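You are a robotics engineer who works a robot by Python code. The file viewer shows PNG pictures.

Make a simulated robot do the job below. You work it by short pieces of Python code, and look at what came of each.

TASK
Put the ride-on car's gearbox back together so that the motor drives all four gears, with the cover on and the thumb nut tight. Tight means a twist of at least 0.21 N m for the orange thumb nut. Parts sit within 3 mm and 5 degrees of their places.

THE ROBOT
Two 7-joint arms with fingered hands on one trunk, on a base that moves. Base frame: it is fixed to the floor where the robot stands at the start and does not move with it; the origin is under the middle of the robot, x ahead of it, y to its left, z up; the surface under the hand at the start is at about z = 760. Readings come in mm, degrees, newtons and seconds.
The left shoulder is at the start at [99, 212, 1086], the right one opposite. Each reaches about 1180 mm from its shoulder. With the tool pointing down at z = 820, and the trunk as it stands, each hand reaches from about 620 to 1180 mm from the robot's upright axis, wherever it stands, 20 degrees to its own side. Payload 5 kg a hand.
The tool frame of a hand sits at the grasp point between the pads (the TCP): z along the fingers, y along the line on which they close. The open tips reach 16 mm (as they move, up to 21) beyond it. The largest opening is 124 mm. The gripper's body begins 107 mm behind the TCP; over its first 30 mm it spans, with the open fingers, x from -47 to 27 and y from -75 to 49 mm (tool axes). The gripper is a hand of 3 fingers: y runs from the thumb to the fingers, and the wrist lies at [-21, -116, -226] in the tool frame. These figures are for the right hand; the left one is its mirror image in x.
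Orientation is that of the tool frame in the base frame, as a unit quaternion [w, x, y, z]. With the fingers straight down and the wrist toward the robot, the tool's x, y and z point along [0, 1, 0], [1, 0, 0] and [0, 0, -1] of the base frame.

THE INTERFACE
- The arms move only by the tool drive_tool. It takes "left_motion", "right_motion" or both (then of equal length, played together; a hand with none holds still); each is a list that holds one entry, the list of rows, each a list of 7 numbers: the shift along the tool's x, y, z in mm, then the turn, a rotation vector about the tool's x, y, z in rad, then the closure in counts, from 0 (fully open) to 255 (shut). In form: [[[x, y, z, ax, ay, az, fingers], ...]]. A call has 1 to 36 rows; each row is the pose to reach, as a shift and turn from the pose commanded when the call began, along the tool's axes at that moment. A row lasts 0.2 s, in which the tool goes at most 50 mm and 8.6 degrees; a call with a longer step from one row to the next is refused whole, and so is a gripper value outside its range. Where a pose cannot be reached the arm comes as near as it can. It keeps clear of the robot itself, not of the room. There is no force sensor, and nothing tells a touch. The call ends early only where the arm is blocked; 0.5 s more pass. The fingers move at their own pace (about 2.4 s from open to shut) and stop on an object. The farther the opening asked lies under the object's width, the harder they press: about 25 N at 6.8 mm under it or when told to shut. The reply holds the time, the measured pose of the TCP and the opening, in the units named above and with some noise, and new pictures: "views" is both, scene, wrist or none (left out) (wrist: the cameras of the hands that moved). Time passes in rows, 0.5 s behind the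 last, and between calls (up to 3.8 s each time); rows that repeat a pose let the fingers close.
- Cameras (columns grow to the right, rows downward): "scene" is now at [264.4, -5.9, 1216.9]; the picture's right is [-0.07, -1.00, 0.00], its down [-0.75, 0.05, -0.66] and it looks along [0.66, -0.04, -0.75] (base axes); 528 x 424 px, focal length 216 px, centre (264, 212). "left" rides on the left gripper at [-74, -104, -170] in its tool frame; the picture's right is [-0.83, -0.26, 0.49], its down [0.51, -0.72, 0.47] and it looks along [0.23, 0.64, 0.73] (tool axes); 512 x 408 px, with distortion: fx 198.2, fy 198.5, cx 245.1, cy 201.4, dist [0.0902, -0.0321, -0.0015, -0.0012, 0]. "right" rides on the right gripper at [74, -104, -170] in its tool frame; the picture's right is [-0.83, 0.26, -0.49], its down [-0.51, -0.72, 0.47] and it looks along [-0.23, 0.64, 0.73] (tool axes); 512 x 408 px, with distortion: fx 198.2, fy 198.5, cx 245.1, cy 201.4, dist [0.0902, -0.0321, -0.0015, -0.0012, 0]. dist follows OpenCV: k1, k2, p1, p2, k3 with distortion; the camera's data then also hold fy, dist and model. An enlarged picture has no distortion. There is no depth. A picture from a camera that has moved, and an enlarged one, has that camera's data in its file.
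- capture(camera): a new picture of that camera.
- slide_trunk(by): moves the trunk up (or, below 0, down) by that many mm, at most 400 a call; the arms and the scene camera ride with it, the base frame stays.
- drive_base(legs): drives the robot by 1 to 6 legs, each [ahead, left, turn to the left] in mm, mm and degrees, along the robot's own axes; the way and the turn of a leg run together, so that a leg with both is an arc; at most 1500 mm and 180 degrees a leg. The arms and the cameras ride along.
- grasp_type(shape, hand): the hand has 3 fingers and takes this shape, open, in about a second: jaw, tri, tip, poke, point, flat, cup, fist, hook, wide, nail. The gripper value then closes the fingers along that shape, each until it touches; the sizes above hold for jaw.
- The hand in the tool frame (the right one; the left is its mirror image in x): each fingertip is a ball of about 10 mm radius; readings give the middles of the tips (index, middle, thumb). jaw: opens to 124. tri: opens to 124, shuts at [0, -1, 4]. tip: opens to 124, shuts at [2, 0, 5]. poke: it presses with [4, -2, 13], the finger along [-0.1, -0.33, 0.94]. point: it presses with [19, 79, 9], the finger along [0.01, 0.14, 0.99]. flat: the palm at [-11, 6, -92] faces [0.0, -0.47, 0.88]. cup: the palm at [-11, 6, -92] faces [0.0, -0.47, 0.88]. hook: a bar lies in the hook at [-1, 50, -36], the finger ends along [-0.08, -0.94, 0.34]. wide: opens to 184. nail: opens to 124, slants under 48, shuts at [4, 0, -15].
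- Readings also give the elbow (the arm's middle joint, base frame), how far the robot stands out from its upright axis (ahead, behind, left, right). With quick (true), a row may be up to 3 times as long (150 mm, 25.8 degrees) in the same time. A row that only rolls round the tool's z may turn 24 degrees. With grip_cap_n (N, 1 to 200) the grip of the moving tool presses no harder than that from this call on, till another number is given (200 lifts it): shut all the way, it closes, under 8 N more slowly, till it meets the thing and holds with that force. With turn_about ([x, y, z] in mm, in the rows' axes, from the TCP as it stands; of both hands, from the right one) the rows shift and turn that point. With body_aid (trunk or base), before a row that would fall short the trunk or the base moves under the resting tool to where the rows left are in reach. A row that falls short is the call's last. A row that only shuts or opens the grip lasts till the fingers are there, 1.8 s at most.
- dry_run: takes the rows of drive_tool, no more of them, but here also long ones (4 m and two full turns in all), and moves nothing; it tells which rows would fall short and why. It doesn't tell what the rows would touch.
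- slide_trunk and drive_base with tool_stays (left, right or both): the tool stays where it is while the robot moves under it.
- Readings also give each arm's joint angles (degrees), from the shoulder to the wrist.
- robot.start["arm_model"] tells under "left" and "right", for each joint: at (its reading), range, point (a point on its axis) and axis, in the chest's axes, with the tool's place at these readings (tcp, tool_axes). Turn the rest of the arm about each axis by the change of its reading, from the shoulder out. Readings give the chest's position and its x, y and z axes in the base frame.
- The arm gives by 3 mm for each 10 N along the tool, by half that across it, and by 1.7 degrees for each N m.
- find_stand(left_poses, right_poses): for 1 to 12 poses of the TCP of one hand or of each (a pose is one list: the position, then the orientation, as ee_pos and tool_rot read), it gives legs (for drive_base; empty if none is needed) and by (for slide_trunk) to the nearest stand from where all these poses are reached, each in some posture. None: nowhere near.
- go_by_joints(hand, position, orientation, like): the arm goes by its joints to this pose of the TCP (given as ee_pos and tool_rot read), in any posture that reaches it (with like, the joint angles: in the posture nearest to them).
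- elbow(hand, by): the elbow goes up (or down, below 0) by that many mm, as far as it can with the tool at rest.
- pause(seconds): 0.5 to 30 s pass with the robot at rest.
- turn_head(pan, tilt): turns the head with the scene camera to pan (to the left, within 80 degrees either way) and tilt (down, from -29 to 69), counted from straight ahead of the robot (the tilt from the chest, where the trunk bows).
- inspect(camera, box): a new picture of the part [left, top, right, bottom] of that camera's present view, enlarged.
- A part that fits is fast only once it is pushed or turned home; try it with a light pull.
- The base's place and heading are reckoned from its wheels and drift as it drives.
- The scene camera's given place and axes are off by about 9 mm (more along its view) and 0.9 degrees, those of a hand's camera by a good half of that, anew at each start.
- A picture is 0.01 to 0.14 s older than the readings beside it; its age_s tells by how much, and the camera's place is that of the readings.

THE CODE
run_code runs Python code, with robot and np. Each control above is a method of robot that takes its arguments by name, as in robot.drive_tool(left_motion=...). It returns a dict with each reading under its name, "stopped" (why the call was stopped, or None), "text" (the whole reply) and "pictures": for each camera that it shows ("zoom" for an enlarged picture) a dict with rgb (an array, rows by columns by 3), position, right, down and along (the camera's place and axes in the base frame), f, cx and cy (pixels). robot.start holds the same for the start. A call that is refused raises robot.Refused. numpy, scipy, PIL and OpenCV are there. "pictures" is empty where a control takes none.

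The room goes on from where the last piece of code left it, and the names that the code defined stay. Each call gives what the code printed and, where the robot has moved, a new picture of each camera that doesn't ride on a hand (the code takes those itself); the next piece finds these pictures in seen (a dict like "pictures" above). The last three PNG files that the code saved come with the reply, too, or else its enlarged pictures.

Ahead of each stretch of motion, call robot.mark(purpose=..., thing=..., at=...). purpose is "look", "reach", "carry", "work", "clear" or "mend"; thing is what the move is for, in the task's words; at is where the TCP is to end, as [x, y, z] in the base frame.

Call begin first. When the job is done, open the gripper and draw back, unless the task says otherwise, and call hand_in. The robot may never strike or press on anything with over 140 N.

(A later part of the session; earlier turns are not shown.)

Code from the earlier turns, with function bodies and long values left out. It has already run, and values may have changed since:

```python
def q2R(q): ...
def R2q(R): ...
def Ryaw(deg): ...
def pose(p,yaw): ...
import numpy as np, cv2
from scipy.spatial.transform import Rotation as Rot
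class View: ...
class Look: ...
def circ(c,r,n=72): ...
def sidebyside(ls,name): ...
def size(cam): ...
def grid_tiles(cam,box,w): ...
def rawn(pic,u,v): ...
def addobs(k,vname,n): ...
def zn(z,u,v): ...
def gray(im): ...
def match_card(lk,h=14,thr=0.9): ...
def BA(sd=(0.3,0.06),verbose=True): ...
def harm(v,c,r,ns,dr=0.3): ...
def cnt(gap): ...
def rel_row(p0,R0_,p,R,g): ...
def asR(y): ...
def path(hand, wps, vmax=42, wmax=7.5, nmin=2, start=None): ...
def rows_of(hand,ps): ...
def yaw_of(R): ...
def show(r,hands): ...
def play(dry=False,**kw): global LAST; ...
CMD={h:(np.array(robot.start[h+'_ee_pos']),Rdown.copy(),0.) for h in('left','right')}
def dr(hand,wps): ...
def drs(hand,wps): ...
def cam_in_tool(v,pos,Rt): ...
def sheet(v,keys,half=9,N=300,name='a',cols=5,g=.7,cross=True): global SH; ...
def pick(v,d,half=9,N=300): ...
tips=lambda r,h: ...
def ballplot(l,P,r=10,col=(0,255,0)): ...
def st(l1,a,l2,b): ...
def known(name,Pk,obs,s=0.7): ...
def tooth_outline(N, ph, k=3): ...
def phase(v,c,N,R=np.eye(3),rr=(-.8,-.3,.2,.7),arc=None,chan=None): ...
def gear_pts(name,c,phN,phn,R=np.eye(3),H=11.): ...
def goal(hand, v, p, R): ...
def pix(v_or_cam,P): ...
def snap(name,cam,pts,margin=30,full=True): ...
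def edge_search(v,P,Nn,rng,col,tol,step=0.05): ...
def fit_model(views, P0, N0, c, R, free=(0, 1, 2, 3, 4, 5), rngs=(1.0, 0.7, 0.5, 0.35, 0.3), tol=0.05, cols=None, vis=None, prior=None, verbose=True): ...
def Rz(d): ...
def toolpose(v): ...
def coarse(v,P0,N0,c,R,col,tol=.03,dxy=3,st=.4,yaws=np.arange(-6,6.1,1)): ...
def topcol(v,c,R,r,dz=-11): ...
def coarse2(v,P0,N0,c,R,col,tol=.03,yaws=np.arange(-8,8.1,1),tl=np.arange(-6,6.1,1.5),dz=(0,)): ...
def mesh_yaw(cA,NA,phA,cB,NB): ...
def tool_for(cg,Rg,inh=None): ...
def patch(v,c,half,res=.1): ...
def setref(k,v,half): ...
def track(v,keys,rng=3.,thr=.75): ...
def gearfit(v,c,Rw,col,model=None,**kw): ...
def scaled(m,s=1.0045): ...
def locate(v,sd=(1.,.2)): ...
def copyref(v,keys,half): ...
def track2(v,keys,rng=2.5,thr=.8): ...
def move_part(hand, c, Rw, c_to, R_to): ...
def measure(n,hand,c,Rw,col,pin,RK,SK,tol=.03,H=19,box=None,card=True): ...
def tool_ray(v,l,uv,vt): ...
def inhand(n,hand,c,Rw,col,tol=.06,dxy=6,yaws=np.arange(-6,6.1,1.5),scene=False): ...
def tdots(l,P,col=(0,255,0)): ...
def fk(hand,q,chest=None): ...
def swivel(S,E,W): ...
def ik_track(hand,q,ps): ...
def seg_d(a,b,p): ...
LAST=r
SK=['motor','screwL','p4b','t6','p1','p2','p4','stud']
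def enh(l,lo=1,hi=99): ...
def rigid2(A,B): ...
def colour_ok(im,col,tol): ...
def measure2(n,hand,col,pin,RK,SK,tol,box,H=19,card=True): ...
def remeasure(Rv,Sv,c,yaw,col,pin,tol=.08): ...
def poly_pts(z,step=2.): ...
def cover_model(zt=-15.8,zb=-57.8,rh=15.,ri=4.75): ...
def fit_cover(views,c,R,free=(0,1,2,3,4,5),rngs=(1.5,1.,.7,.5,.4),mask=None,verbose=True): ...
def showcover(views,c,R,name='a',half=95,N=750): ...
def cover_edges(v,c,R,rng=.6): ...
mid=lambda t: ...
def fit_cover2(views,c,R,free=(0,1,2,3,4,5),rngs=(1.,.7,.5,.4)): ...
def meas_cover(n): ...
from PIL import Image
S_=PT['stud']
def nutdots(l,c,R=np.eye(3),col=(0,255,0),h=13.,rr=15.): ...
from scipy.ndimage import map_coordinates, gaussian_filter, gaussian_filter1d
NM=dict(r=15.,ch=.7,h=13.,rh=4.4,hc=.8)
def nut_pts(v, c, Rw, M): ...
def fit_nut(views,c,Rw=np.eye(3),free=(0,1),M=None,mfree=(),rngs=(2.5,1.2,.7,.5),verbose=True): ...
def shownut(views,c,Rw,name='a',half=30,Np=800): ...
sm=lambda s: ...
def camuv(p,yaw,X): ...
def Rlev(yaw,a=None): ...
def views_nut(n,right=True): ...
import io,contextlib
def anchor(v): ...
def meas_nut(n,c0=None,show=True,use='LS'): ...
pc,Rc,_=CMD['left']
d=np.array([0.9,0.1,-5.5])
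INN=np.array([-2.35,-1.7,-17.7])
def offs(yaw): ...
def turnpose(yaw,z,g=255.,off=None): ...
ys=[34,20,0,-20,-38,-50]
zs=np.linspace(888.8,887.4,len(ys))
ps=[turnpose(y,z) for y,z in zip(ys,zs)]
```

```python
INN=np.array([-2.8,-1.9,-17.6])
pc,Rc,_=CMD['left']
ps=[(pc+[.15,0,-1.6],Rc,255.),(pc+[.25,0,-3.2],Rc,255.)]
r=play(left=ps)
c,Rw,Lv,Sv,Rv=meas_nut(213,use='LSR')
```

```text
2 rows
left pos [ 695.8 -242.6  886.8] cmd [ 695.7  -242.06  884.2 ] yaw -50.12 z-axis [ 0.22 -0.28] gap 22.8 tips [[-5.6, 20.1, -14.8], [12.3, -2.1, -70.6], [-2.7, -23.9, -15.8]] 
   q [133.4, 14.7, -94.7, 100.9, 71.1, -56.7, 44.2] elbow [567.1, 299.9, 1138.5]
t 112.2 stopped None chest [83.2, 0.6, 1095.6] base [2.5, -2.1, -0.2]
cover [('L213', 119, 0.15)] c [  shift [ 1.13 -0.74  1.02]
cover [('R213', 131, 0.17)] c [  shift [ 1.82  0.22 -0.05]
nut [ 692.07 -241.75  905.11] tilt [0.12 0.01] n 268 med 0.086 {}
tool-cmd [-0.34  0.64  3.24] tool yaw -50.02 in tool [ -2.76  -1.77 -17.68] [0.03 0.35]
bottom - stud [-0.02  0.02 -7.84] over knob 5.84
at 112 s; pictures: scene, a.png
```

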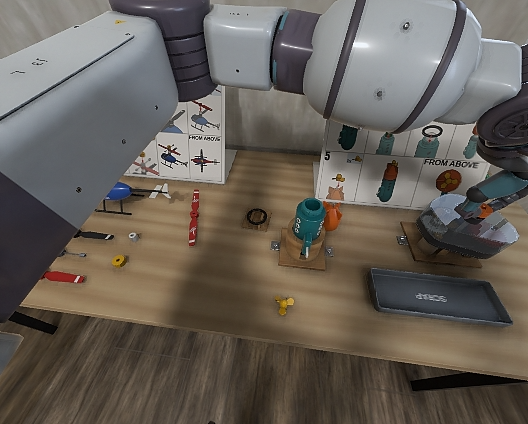

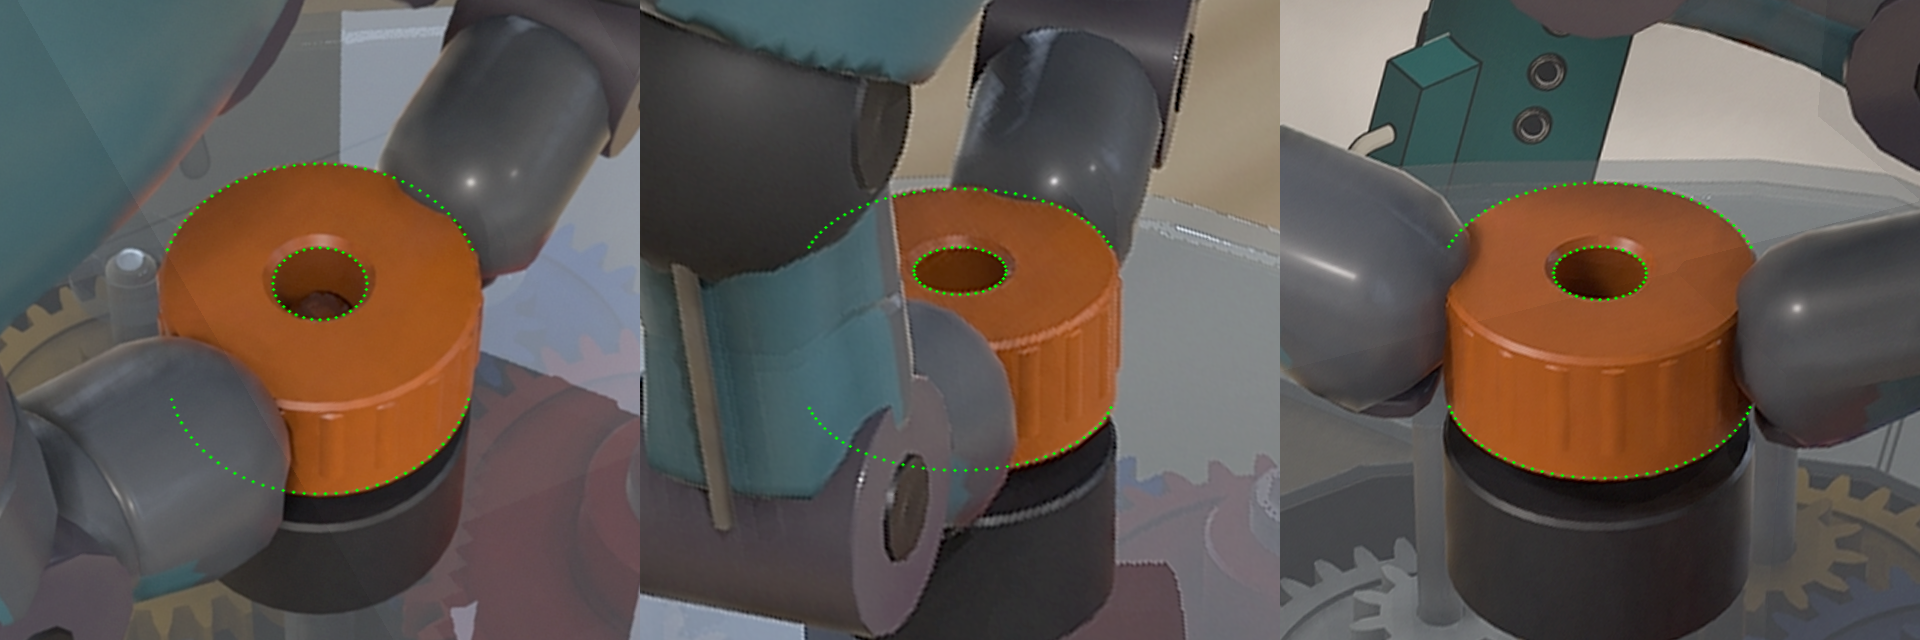

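```python
INN=np.array([-2.75,-1.8,-17.65])
def offs(yaw): return np.array([np.interp(yaw,[-50,40],[-.3,.4]),np.interp(yaw,[-200,-50,40],[0,.6,1.9]),0.])
ys=[-62,-82,-104,-126,-148,-170,-188,-200]; zs=np.linspace(885.2,884.4,len(ys))
ps=[turnpose(y,z) for y,z in zip(ys,zs)]
o=ik_track('left',np.array(LAST['left_joint angles']),ps)
t=play(left=ps,dry=True)['text'].split('\n')[0]
if t.startswith('every'):
    r=play(left=ps)
    c,Rw,Lv,Sv,Rv=meas_nut(214,c0=np.array([S_[0],S_[1],904.]),use='LSR')
```

```text
[ 696. -243.  885.] err 0.0 elbow [ 569.  303. 1124.] wrist [ 660. -130. 1111.] sw 95 [131.  15. -93.  98.  79. -54.  26.]
[ 695. -244.  885.] err 0.0 elbow [ 572.  297. 1085.] wrist [ 700. -126. 1111.] sw 88 [126.  14. -87.  92.  93. -56.  -5.]
[ 695. -245.  885.] err 0.0 elbow [ 575.  268. 1053.] wrist [ 743. -137. 1110.] sw 81 [122.  11. -81.  84. 105. -67. -35.]
[ 694. -245.  885.] err 0.0 elbow [ 577.  224. 1042.] wrist [ 779. -164. 1110.] sw 77 [120.   6. -78.  74. 113. -80. -59.]
[ 692. -245.  885.] err 0.0 elbow [ 576.  174. 1045.] wrist [ 802. -202. 1110.] sw 76 [121.  -0. -77.  65. 116. -94. -80.]
[ 691. -245.  885.] err 0.0 elbow [ 570.  123. 1056.] wrist [ 809. -246. 1110.] sw 77 [ 122.   -6.  -78.   56.  116. -107. -100.]
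[ 690. -244.  885.] err 0.0 elbow [ 563.   90. 1075.] wrist [ 802. -282. 1110.] sw 82 [ 125.  -11.  -83.   52.  117. -115. -117.]
[ 690. -244.  884.] err 0.0 elbow [ 557.   73. 1116.] wrist [ 791. -303. 1110.] sw 97 [ 131.  -13.  -94.   50.  124. -115. -132.]
8 rows: every row is in reach
left fingertips at the last pose, as now bent (base frame): [[673.0, -231.0, 899.0], [687.0, -255.0, 955.0], [713.0, -248.0, 900.0]]
8 rows
left pos [ 689.8 -243.8  884.6] cmd [ 689.72 -243.73  884.4 ] yaw 159.64 z-axis [-0.4  -0.42] gap 23.1 tips [[-5.6, 20.1, -14.8], [12.3, -2.1, -70.6], [-3.8, -23.3, -16.6]] 
   q [129.4, -12.4, -93.0, 50.3, 122.1, -115.5, -131.8] elbow [556.4, 73.4, 1113.1]
t 114.4 stopped None chest [82.8, -0.7, 1100.4] base [2.5, -2.1, -0.2]
cover [('L214', 132, 0.45)] c [  shift [ 0.14 -1.05 -0.18]
cover [('R214', 131, 0.2)] c [ 6 shift [0.61 0.03 0.12]
nut [ 691.54 -241.67  904.34] tilt [-0.37 -0.55] n 178 med 0.106 {}
tool-cmd [-0.64  0.37  2.19] tool yaw 159.73 in tool [ -2.27  -1.67 -17.77] [1.18 0.31]
bottom - stud [-0.43  0.22 -8.61] over knob 5.07
at 114 s; pictures: scene, a.png
```

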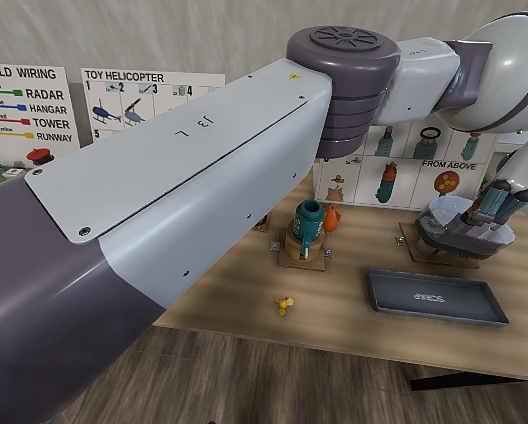

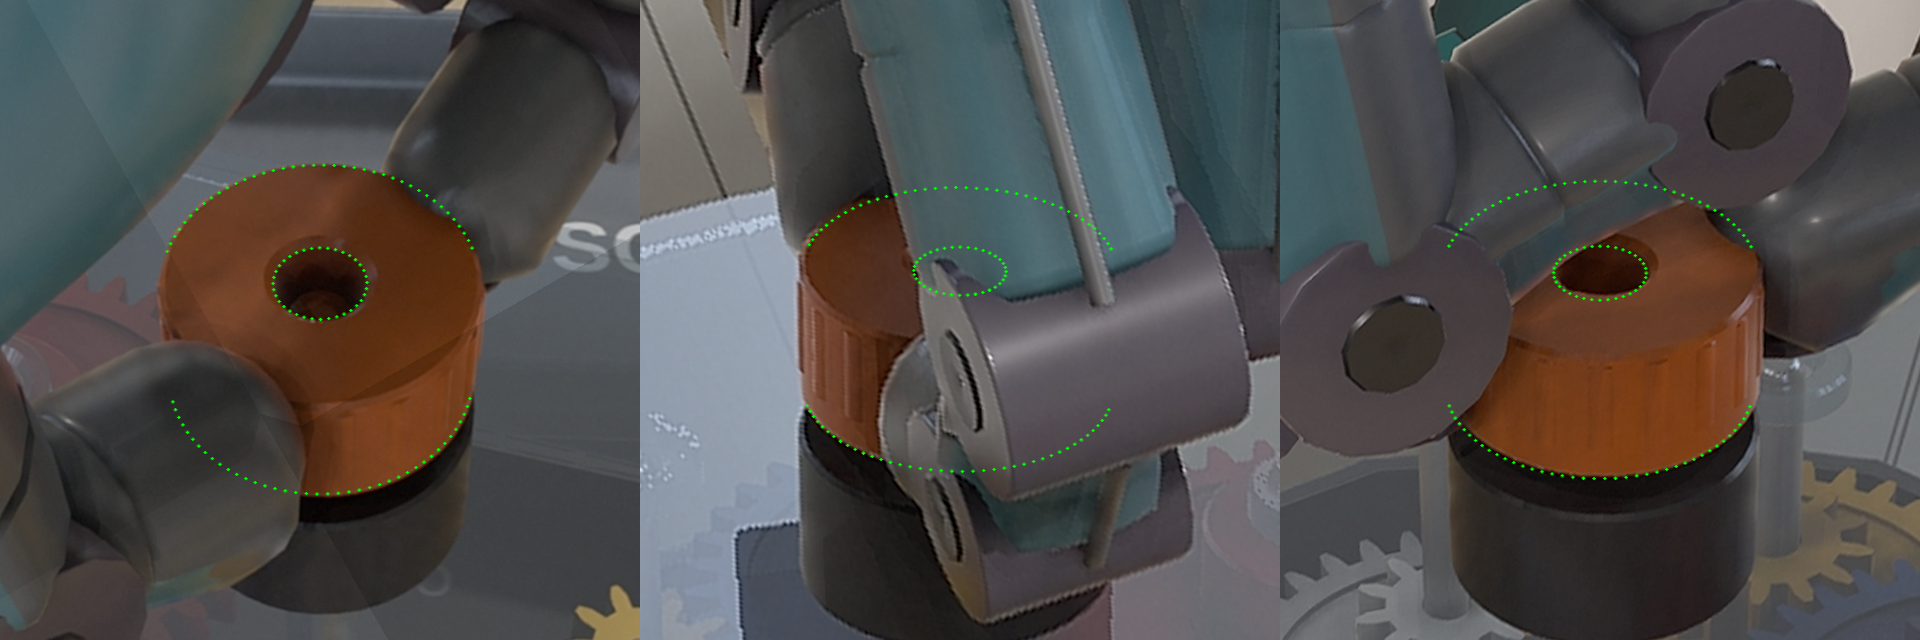

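```python
def gapmeas(v,show=False,az_off=np.arange(-20,21,2.)):
    p,_=v.pose(); az=np.arctan2(p[1]-S_[1],p[0]-S_[0])+np.radians(az_off); z=np.arange(866,908,.05)
    P=np.stack([np.c_[S_[0]+14.7*np.cos(a)+0*z,S_[1]+14.7*np.sin(a)+0*z,z] for a in az]); im=np.median(v.sample(P).astype(float),0)
    og=gaussian_filter1d((im[:,0]-im[:,2])/(im.sum(1)+8),3,order=1); k=(z>883)&(z<895); zb=z[k][og[k].argmax()]
    br=gaussian_filter1d(np.log(im.sum(1)+10),3,order=1); k=(z>868)&(z<872); zk=z[k][br[k].argmin()]
    return round(zb,2),round(zk,2),round(zb-zk,2)
G=[('R214',gapmeas(Rv))]; print(G)
def stroke(ztop,y_from=-200,y0=40,y1=-200,pitch=2.,back=True):
    zg=ztop+INN[2]-.9; ps=[]
    if back:
        p,R_,_=CMD['left']; ps.append((p+[0,0,.5],R_,168.))
        s=np.array([.045,.125,.22,.317,.414,.511,.608,.705,.802,.895,.965,1.]); 
        ps+=[turnpose(y_from+(y0-y_from)*t,zg+.5*np.sin(np.pi*t),168) for t in s]
        ps.append(turnpose(y0,zg,255))
    n=int(np.ceil(abs(y1-y0)/22.5))+1; w=np.ones(n); w[0]=w[-1]=.55; s=np.cumsum(w)/w.sum()
    ps+=[turnpose(y0+(y1-y0)*t,zg-pitch*abs(y1-y0)*t/360) for t in s]
    return ps
ps=stroke(904.3); ps[0]=(CMD['left'][0],CMD['left'][1],168.)
print([(round(yaw_of(R_)),round(p[2],1),g) for p,R_,g in ps])
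t=play(left=ps,dry=True)['text'].split('\n')[0]
```

```text
[('R214', (np.float64(890.6), np.float64(870.6), np.float64(20.0)))]
[(160, np.float64(884.4), 168.0), (171, np.float64(885.8), 168.0), (-170, np.float64(885.9), 168.0), (-147, np.float64(886.1), 168.0), (-124, np.float64(886.2), 168.0), (-101, np.float64(886.2), 168.0), (-77, np.float64(886.2), 168.0), (-54, np.float64(886.2), 168.0), (-31, np.float64(886.1), 168.0), (-8, np.float64(886.0), 168.0), (15, np.float64(885.9), 168.0), (32, np.float64(885.8), 168.0), (40, np.float64(885.8), 168.0), (40, np.float64(885.8), 255.0), (28, np.float64(885.7), 255.0), (6, np.float64(885.6), 255.0), (-15, np.float64(885.4), 255.0), (-37, np.float64(885.3), 255.0), (-58, np.float64(885.2), 255.0), (-80, np.float64(885.1), 255.0), (-102, np.float64(885.0), 255.0), (-123, np.float64(884.8), 255.0), (-145, np.float64(884.7), 255.0), (-166, np.float64(884.6), 255.0), (172, np.float64(884.5), 255.0), (160, np.float64(884.4), 255.0)]
26 rows: left hand would fall short: row 10, 11, 12, 13, 14, 15, 16, 17, 18 (row 10: joint 6, 7 at its end (1 is at the shoulder); short by 1.0 mm and 126.0 degrees; another posture of the arm reaches the last pose; with body_aid the robot looks for a place from which the rows are in reach)
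left fingertips at the last pose, as now bent (base frame): [[673.0, -231.0, 899.0], [687.0, -255.0, 955.0], [714.0, -247.0, 901.0]]
at 114 s; pictures: scene
```

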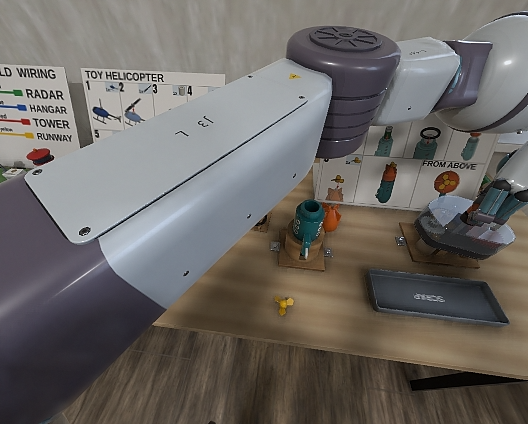

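```python
def rows_of(hand,ps):
    p0,R0,_=CMD[hand]; rows=[]; prev=np.zeros(3)
    for p,R_,g in ps:
        w=Rot.from_matrix(R0.T@R_).as_rotvec(); a=np.linalg.norm(w)
        if a>1e-6:
            cands=[w/a*(a+2*np.pi*k) for k in (-1,0,1)]; w=min(cands,key=lambda c:np.linalg.norm(c-prev))
        prev=w; rows.append([float(x) for x in list(R0.T@(np.asarray(p)-p0))+list(w)]+[float(g)])
    return rows
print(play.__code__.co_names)
rw=rows_of('left',ps); print(np.round(np.degrees(np.array(rw)[:,5])))
t=play(left=ps,dry=True)['text'].split('\n')[0]
```

```text
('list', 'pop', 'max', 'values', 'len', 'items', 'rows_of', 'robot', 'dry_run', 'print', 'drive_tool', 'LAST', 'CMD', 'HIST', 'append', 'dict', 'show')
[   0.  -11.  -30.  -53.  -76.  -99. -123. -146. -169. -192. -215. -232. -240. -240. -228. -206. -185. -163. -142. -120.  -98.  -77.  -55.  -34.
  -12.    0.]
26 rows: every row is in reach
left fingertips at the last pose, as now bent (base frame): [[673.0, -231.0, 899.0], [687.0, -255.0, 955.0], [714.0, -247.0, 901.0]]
at 114 s; pictures: scene
```

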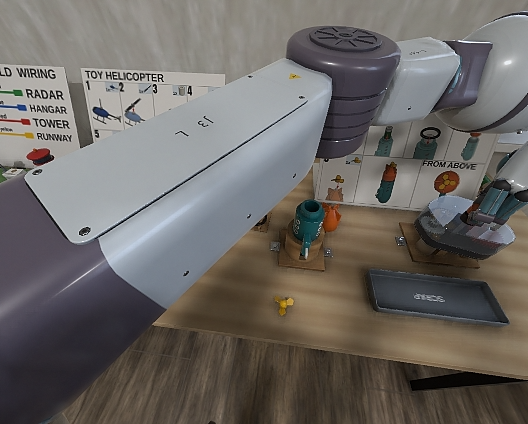

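```python
r=play(left=ps[:14])
c,Rw,Lv,Sv,Rv=meas_nut(215,c0=np.array([S_[0],S_[1],904.3]),use='LS'); print(gapmeas(Sv))
```

```text
14 rows
left pos [ 691.  -239.5  886.6] cmd [ 691.27 -240.4   885.75] yaw 39.95 z-axis [-0.05 -0.1 ] gap 24.0 tips [[-4.6, 21.5, -14.7], [11.2, -4.1, -62.5], [-2.3, -24.2, -17.6]] 
   q [138.7, -4.5, -100.1, 88.9, 75.2, -103.9, 130.3] elbow [565.7, 140.8, 1185.8]
t 120.4 stopped None chest [82.6, 1.1, 1099.2] base [2.5, -2.1, -0.2]
cover [('L215', 101, 0.4)] c [ 6 shift [-0.55  1.38  0.55]
cover [('R215', 117, 0.24)] c [  shift [-0.05 -0.43 -0.25]
nut [ 691.5  -241.27  904.5 ] tilt [-1.57  1.58] n 155 med 0.110 {}
tool-cmd [-0.2   1.34  1.08] tool yaw 40.05 in tool [ -2.03  -1.13 -17.66] [ 2.02 -0.33]
bottom - stud [-0.18  0.12 -8.44] over knob 5.24
(np.float64(890.35), np.float64(870.5), np.float64(19.85))
at 120 s; pictures: scene, a.png
```

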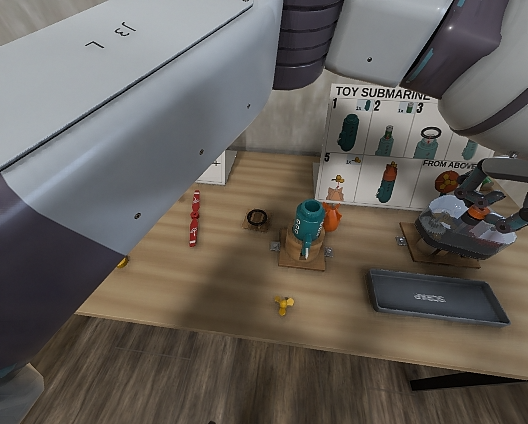

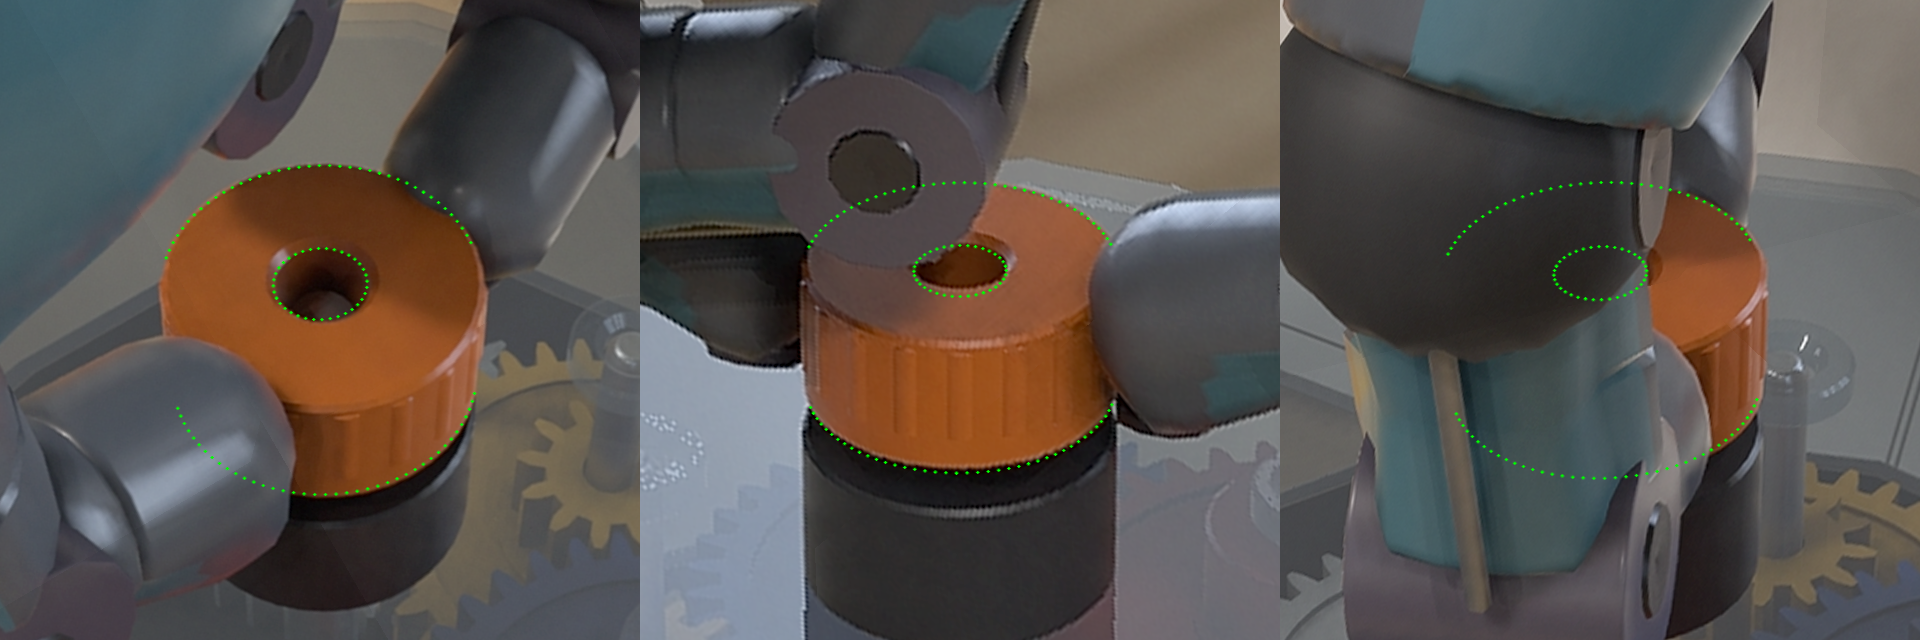

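```python
r=play(left=ps[14:])
c,Rw,Lv,Sv,Rv=meas_nut(216,c0=np.array([S_[0],S_[1],903.]),use='LSR'); G.append(('R216',gapmeas(Rv))); print(G)
```

```text
12 rows
left pos [ 688.8 -243.9  885.2] cmd [ 689.72 -243.73  884.42] yaw 159.80 z-axis [-0.37 -0.68] gap 22.8 tips [[-4.9, 20.3, -14.4], [12.3, -2.4, -71.1], [-3.1, -24.6, -16.2]] 
   q [129.4, -12.3, -92.6, 50.3, 122.0, -115.6, -131.4] elbow [558.5, 76.3, 1113.2]
t 123.5 stopped None chest [82.3, 0.7, 1098.7] base [2.5, -2.1, -0.2]
cover [('L216', 125, 0.41)] c [  shift [0.78 1.2  0.29]
cover [('R216', 126, 0.17)] c [  shift [-0.05 -0.44 -0.33]
nut [ 691.54 -241.71  903.59] tilt [-0.26 -1.08] n 181 med 0.119 {}
tool-cmd [-0.48  0.37  2.17] tool yaw 160.00 in tool [ -2.17  -1.57 -17.03] [ 1.67 -0.04]
bottom - stud [-0.46  0.31 -9.36] over knob 4.32
[('R214', (np.float64(890.6), np.float64(870.6), np.float64(20.0))), ('R216', (np.float64(889.8), np.float64(870.65), np.float64(19.15)))]
at 123 s; pictures: scene, a.png
```

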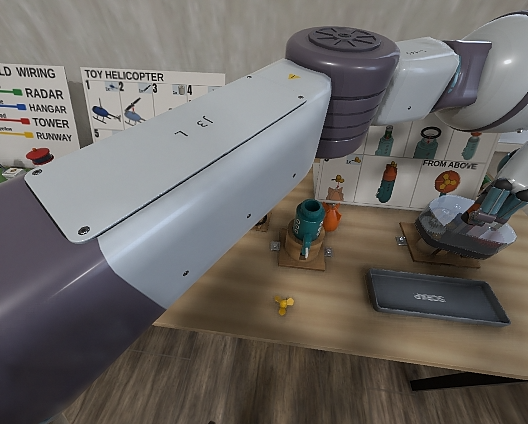

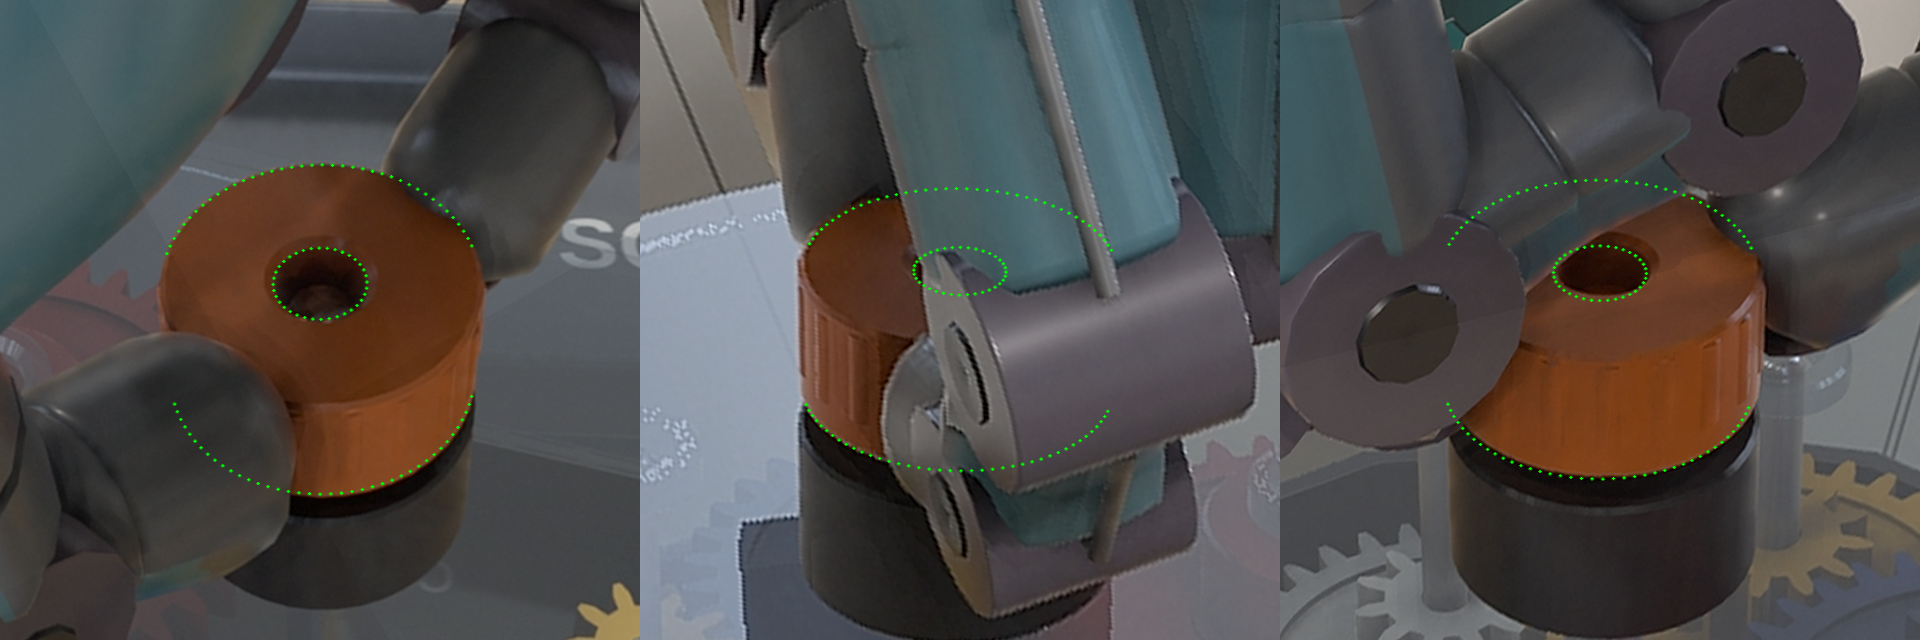

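```python
def offs(yaw): return np.array([np.interp(yaw,[-200,-50,40],[-.4,-.3,.2]),np.interp(yaw,[-200,-50,40],[.2,.6,1.6]),0.])
INN=np.array([-2.7,-1.6,-17.65])
YAW=-200
def ease(d,step=23.):
    n=int(np.ceil(abs(d)/step-.1))+1; w=np.ones(n); w[0]=w[-1]=.55; return np.cumsum(w)/w.sum()
def stroke(ztop,y_from,y0=55,y1=-215,pitch=1.25,dz=-1.5):
    zg=ztop+INN[2]+dz; p,R_,_=CMD['left']; ps=[(p,R_,168.)]
    ps+=[turnpose(y_from+(y0-y_from)*t,p[2]+(zg-p[2])*t,168) for t in ease(y0-y_from)]
    ps.append(turnpose(y0,zg,255))
    if y1!=y0: ps+=[turnpose(y0+(y1-y0)*t,zg-pitch*abs(y1-y0)*t/360) for t in ease(y1-y0)]
    return ps
ps=stroke(903.5,YAW)
t=play(left=ps,dry=True)['text'].split('\n')[0]
if t.startswith('every'):
    r=play(left=ps); YAW=-215
    c,Rw,Lv,Sv,Rv=meas_nut(217,c0=np.array([S_[0],S_[1],902.6]),use='LSR'); G.append(('R217',gapmeas(Rv))); print(G)
```

```text
27 rows: every row is in reach
left fingertips at the last pose, as now bent (base frame): [[676.0, -227.0, 898.0], [685.0, -254.0, 954.0], [711.0, -254.0, 899.0]]
27 rows
left pos [ 690.1 -243.3  882.5] cmd [ 689.6  -243.26  883.41] yaw 144.92 z-axis [-0.5  -0.52] gap 22.2 tips [[-5.8, 20.8, -13.9], [12.3, -2.4, -71.1], [-3.7, -24.0, -18.0]] 
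   q [136.0, -15.0, -104.3, 50.9, 127.0, -115.2, -148.5] elbow [548.6, 54.1, 1150.3]
t 132.4 stopped None chest [83.5, 0.2, 1095.7] base [2.5, -2.2, -0.2]
cover [('L217', 115, 0.47)] c [  shift [-0.79  0.91 -0.25]
cover [('R217', 121, 0.17)] c [  shift [-0.22 -0.83 -0.38]
nut [ 691.54 -241.6   902.66] tilt [-0.51 -1.07] n 180 med 0.121 {}
tool-cmd [-0.56  0.85  0.99] tool yaw 144.74 in tool [ -1.92  -1.59 -18.28] [ 1.77 -0.22]
bottom - stud [ -0.39   0.42 -10.29] over knob 3.39
[('R214', (np.float64(890.6), np.float64(870.6), np.float64(20.0))), ('R216', (np.float64(889.8), np.float64(870.65), np.float64(19.15))), ('R217', (np.float64(888.9), np.float64(870.7), np.float64(18.2)))]
at 132 s; pictures: scene, a.png
```

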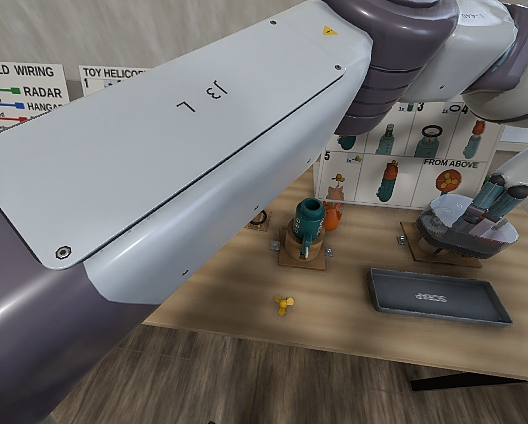

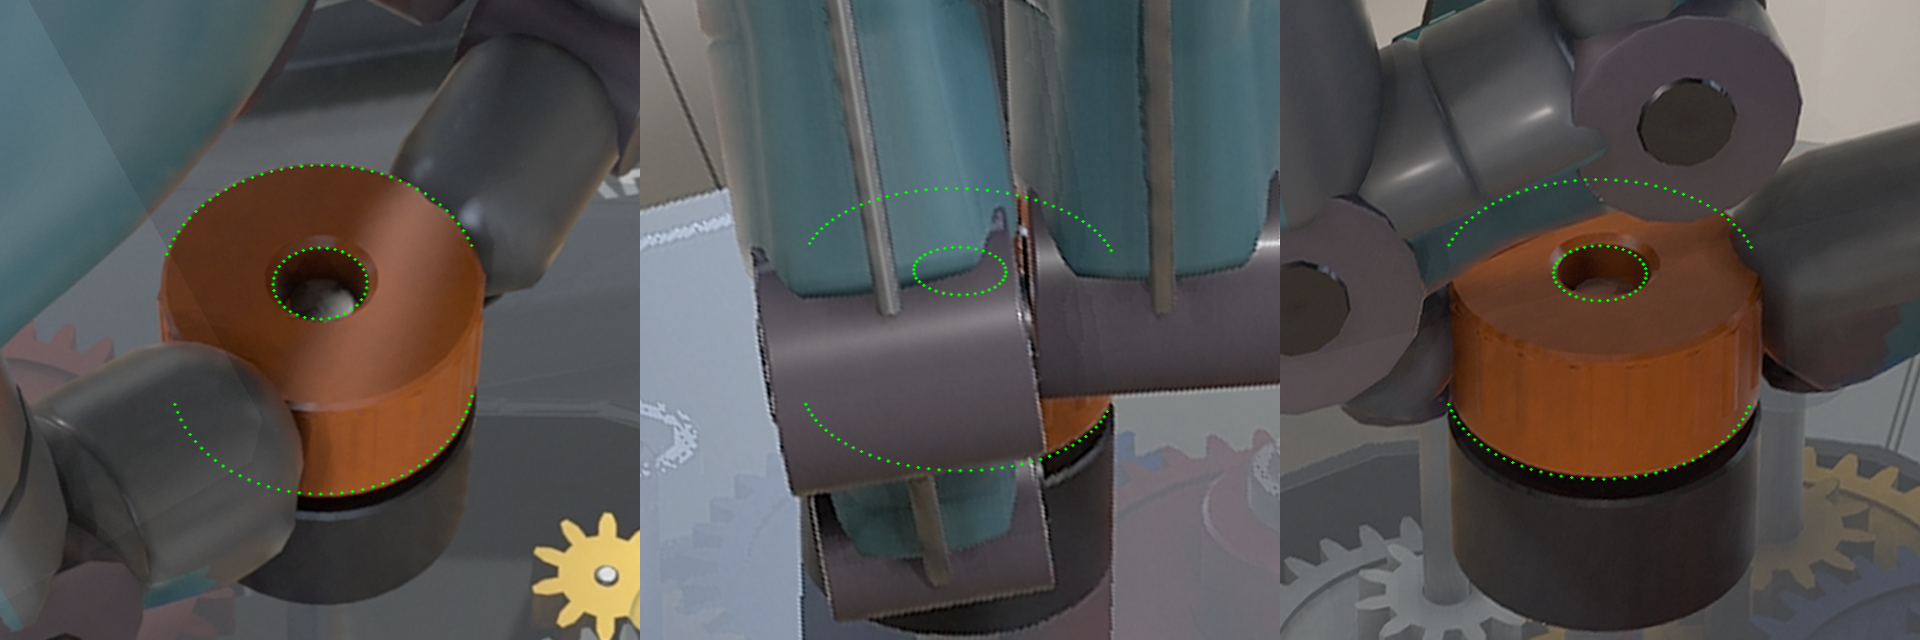

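```python
zt=902.6
for k in (218,219):
    ps=stroke(zt,YAW,dz=-1.3)
    r=play(left=ps)
    if r['stopped']: print('STOP',r['stopped']); break
    c,Rw,Lv,Sv,Rv=meas_nut(k,c0=np.array([S_[0],S_[1],zt-.94]),use='LR'); G.append(('R%d'%k,gapmeas(Rv))); print(G[-1])
    if not .7<G[-2][1][2]-G[-1][1][2]<1.2: break
    zt-=.94
```

```text
28 rows
left pos [ 690.  -242.3  883.6] cmd [ 689.6  -243.26  882.71] yaw 145.18 z-axis [-0.36 -0.06] gap 22.5 tips [[-5.8, 20.8, -13.9], [12.3, -2.4, -71.1], [-3.7, -24.0, -18.0]] 
   q [135.4, -15.2, -104.2, 50.4, 126.5, -115.5, -148.4] elbow [548.4, 54.0, 1151.1]
t 141.4 stopped None chest [83.5, 0.7, 1098.7] base [2.5, -2.1, -0.2]
cover [('L218', 122, 0.46)] c [  shift [1.27 1.35 0.46]
cover [('R218', 124, 0.19)] c [  shift [-0.1  -0.89  0.04]
nut [ 691.59 -241.6   901.71] tilt [-0.37 -0.94] n 147 med 0.086 {}
tool-cmd [0.04 1.43 1.87] tool yaw 145.07 in tool [ -1.21  -1.42 -17.15] [ 1.31 -0.08]
bottom - stud [ -0.37   0.39 -11.23] over knob 2.44
('R218', (np.float64(887.95), np.float64(870.7), np.float64(17.25)))
28 rows
left pos [ 688.6 -244.4  881.7] cmd [ 689.6  -243.26  881.77] yaw 144.77 z-axis [-0.66 -0.47] gap 22.8 tips [[-4.8, 19.2, -15.1], [12.2, -2.3, -72.5], [-3.7, -24.0, -18.0]] 
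   q [135.2, -15.3, -103.6, 50.3, 126.2, -115.7, -148.5] elbow [547.3, 53.3, 1145.1]
t 150.7 stopped None chest [83.4, -1.9, 1095.7] base [2.5, -2.1, -0.2]
cover [('L219', 123, 0.36)] c [  shift [1.22 0.99 0.55]
cover [('R219', 123, 0.16)] c [  shift [ 0.08 -0.38 -0.61]
nut [ 691.58 -241.67  900.75] tilt [-0.3  -1.01] n 168 med 0.106 {}
tool-cmd [-1.3  -0.72  0.59] tool yaw 144.75 in tool [ -3.59  -1.25 -18.43] [ 1.59 -0.05]
bottom - stud [ -0.41   0.33 -12.2 ] over knob 1.48
('R219', (np.float64(886.8), np.float64(870.7), np.float64(16.1)))
at 151 s; pictures: scene, a.png
```

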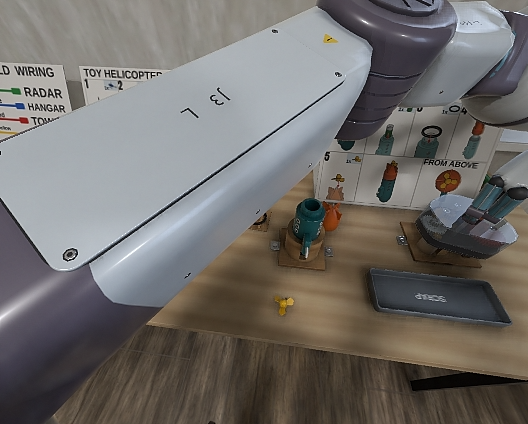

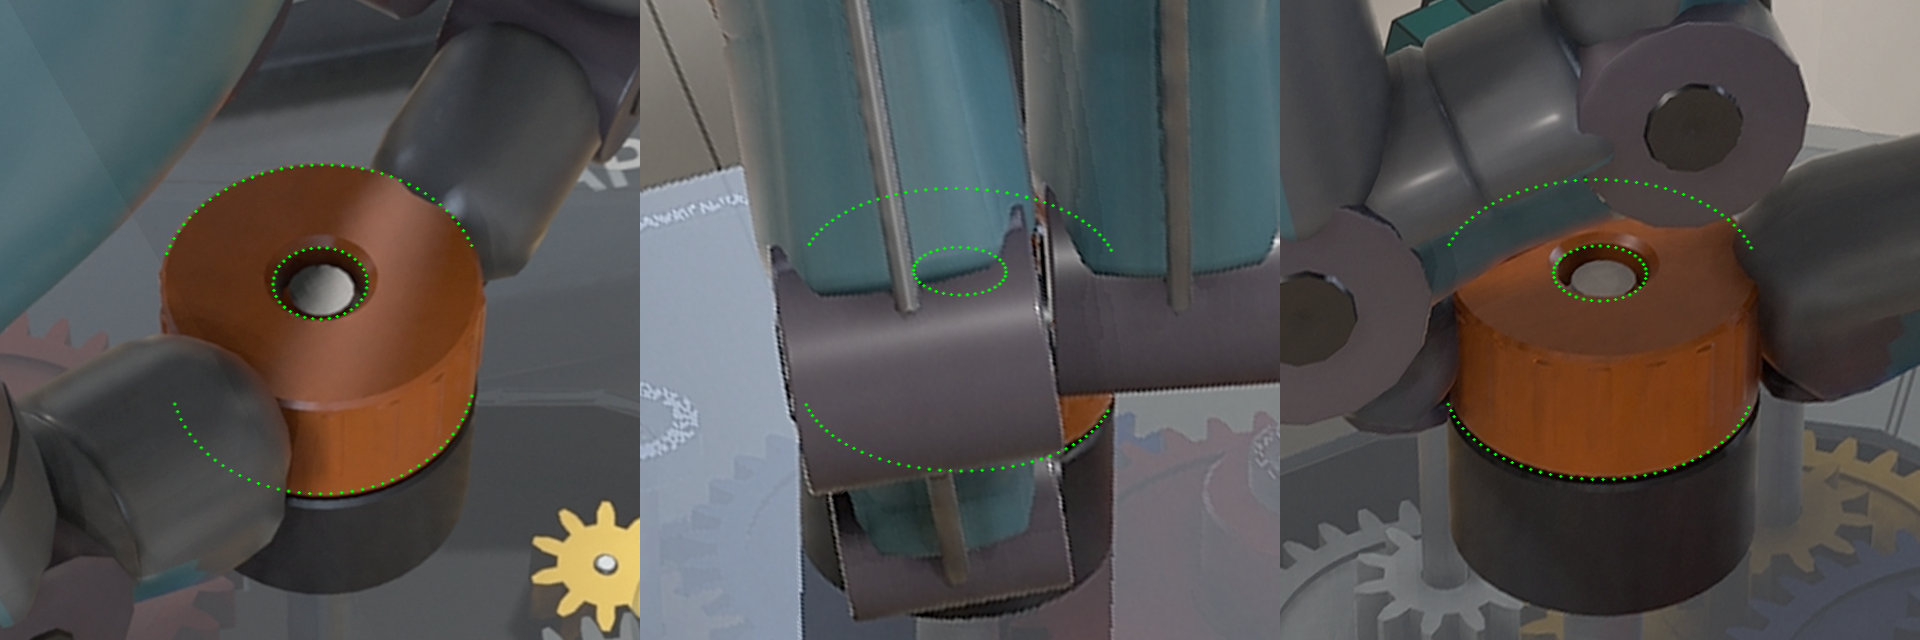

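```python
def unroll(v,ztop,span=62):
    p,_=v.pose(); a0=np.degrees(np.arctan2(p[1]-S_[1],p[0]-S_[0])); az=a0+np.arange(-span,span+.01,.2); z=np.arange(ztop+2,ztop-20,-.06)
    A,Z=np.meshgrid(np.radians(az),z); P=np.stack([S_[0]+15*np.cos(A),S_[1]+15*np.sin(A),Z],-1)
    return az,z,v.sample(P).astype(float)
def ribs(v,ztop,show=None):
    az,z,im=unroll(v,ztop); k=(z<ztop-2.5)&(z>ztop-10.5); I=im[k]; og=((I[...,0]-I[...,2])/(I.sum(2)+8)).min(0)>.2
    s=np.log(I.sum(2)+10).mean(0); hp=s-gaussian_filter1d(s,25); e=gaussian_filter1d(np.abs(gaussian_filter1d(hp,2,order=1)),3)
    from scipy.ndimage import binary_erosion
    og=binary_erosion(og,iterations=15)
    return az,hp*og,im
import matplotlib; matplotlib.use('Agg'); import matplotlib.pyplot as plt
def showribs(views,ztop,name='a'):
    fig,ax=plt.subplots(2,len(views),figsize=(8*len(views),8),squeeze=False)
    for i,v in enumerate(views):
        az,hp,im=ribs(v,ztop); ax[0,i].imshow((np.clip(im/max(60,np.percentile(im,99)),0,1))**.8,extent=[az[0],az[-1],ztop-20,ztop+2],aspect='auto'); ax[1,i].plot(az,hp); ax[1,i].set_xlim(az[0],az[-1]); ax[1,i].grid(); ax[0,i].set_title(v.name)
    plt.tight_layout(); plt.savefig(name+'.png',dpi=100); plt.close()
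showribs([Lv,Rv],900.75)
```

```text
Traceback (most recent call last):
  File "code123", line 11, in <module>
    import matplotlib; matplotlib.use('Agg'); import matplotlib.pyplot as plt
    ^^^^^^^^^^^^^^^^^
ModuleNotFoundError: No module named 'matplotlib'
at 151 s; pictures: none, as the robot has not moved
```

```python
import cv2
def showribs(views,ztop,name='a'):
    rows=[]
    for v in views:
        az,hp,im=ribs(v,ztop); I=(np.clip(im/max(60,np.percentile(im,99)),0,1)**.8*255).astype(np.uint8); I=cv2.resize(I,(1240,300)); B=np.full((110,1240,3),255,np.uint8)
        for a in range(int(np.ceil(az[0]/10))*10,int(az[-1])+1,10):
            x=int((a-az[0])*10); cv2.line(B,(x,0),(x,110),(200,200,200),1); cv2.putText(B,str(a),(x+2,105),0,.4,(0,0,0),1)
        cv2.polylines(B,[np.c_[(az-az[0])*10,50-hp*400].astype(np.int32)],False,(255,0,0),1); cv2.putText(I,v.name,(5,20),0,.7,(0,255,0),2)
        rows+= [I,B]
    Image.fromarray(np.vstack(rows)).save(name+'.png')
showribs([Lv,Rv],900.75)
```

```text
at 151 s; pictures: a.png
```

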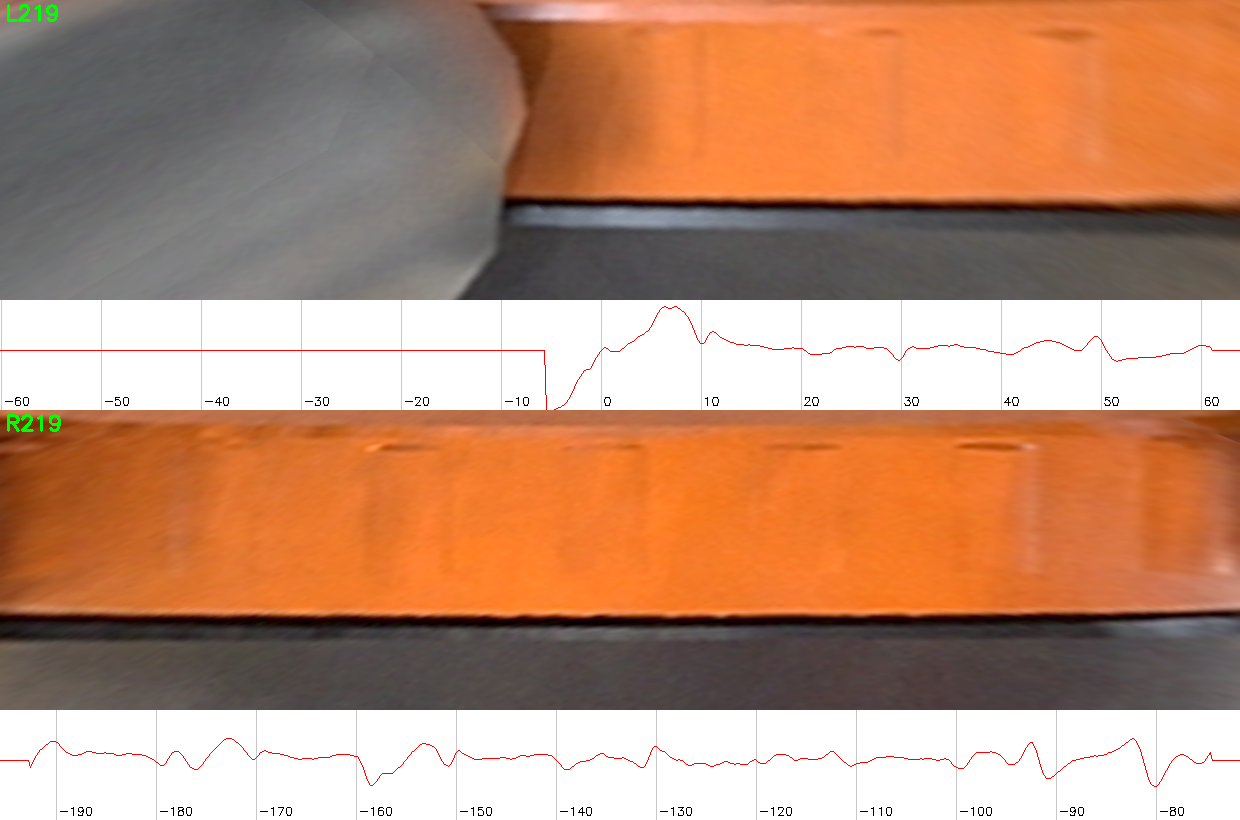

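```python
ps=stroke(900.75,YAW,y1=-125,dz=-1.2)
r=play(left=ps,grip_cap_n=16); YAW=-125
c,Rw,Lv,Sv,Rv=meas_nut(220,c0=np.array([S_[0],S_[1],900.1]),use='LS'); print(gapmeas(Sv),gapmeas(Lv,az_off=np.arange(5,35,2.)))
showribs([Lv,Sv],900.1,'b')
```

```text
24 rows
left pos [ 694.4 -245.6  881.4] cmd [ 693.7  -245.03  881.27] yaw -124.91 z-axis [ 0.01 -0.36] gap 21.9 tips [[-4.8, 20.7, -14.6], [11.3, -2.7, -71.1], [-3.7, -24.0, -18.0]] 
   q [121.1, 6.3, -79.3, 74.8, 113.8, -78.0, -58.7] elbow [578.5, 230.6, 1046.2]
t 159.3 stopped None chest [83.2, 0.2, 1095.9] base [2.5, -2.1, -0.2]
cover [('L220', 117, 0.35)] c [  shift [-0.28 -0.32  1.  ]
cover [('R220', 127, 0.25)] c [  shift [-0.11 -0.52 -0.12]
nut [ 691.9  -241.63  900.17] tilt [-1.22  1.15] n 193 med 0.103 {}
tool-cmd [-0.01  0.47  2.06] tool yaw -125.16 in tool [ -3.13  -1.27 -16.85] [-1.58  0.05]
bottom - stud [  0.13  -0.14 -12.77] over knob 0.90
(np.float64(886.45), np.float64(870.55), np.float64(15.9)) (np.float64(886.2), np.float64(869.95), np.float64(16.25))
at 159 s; pictures: scene, a.png, b.png
```

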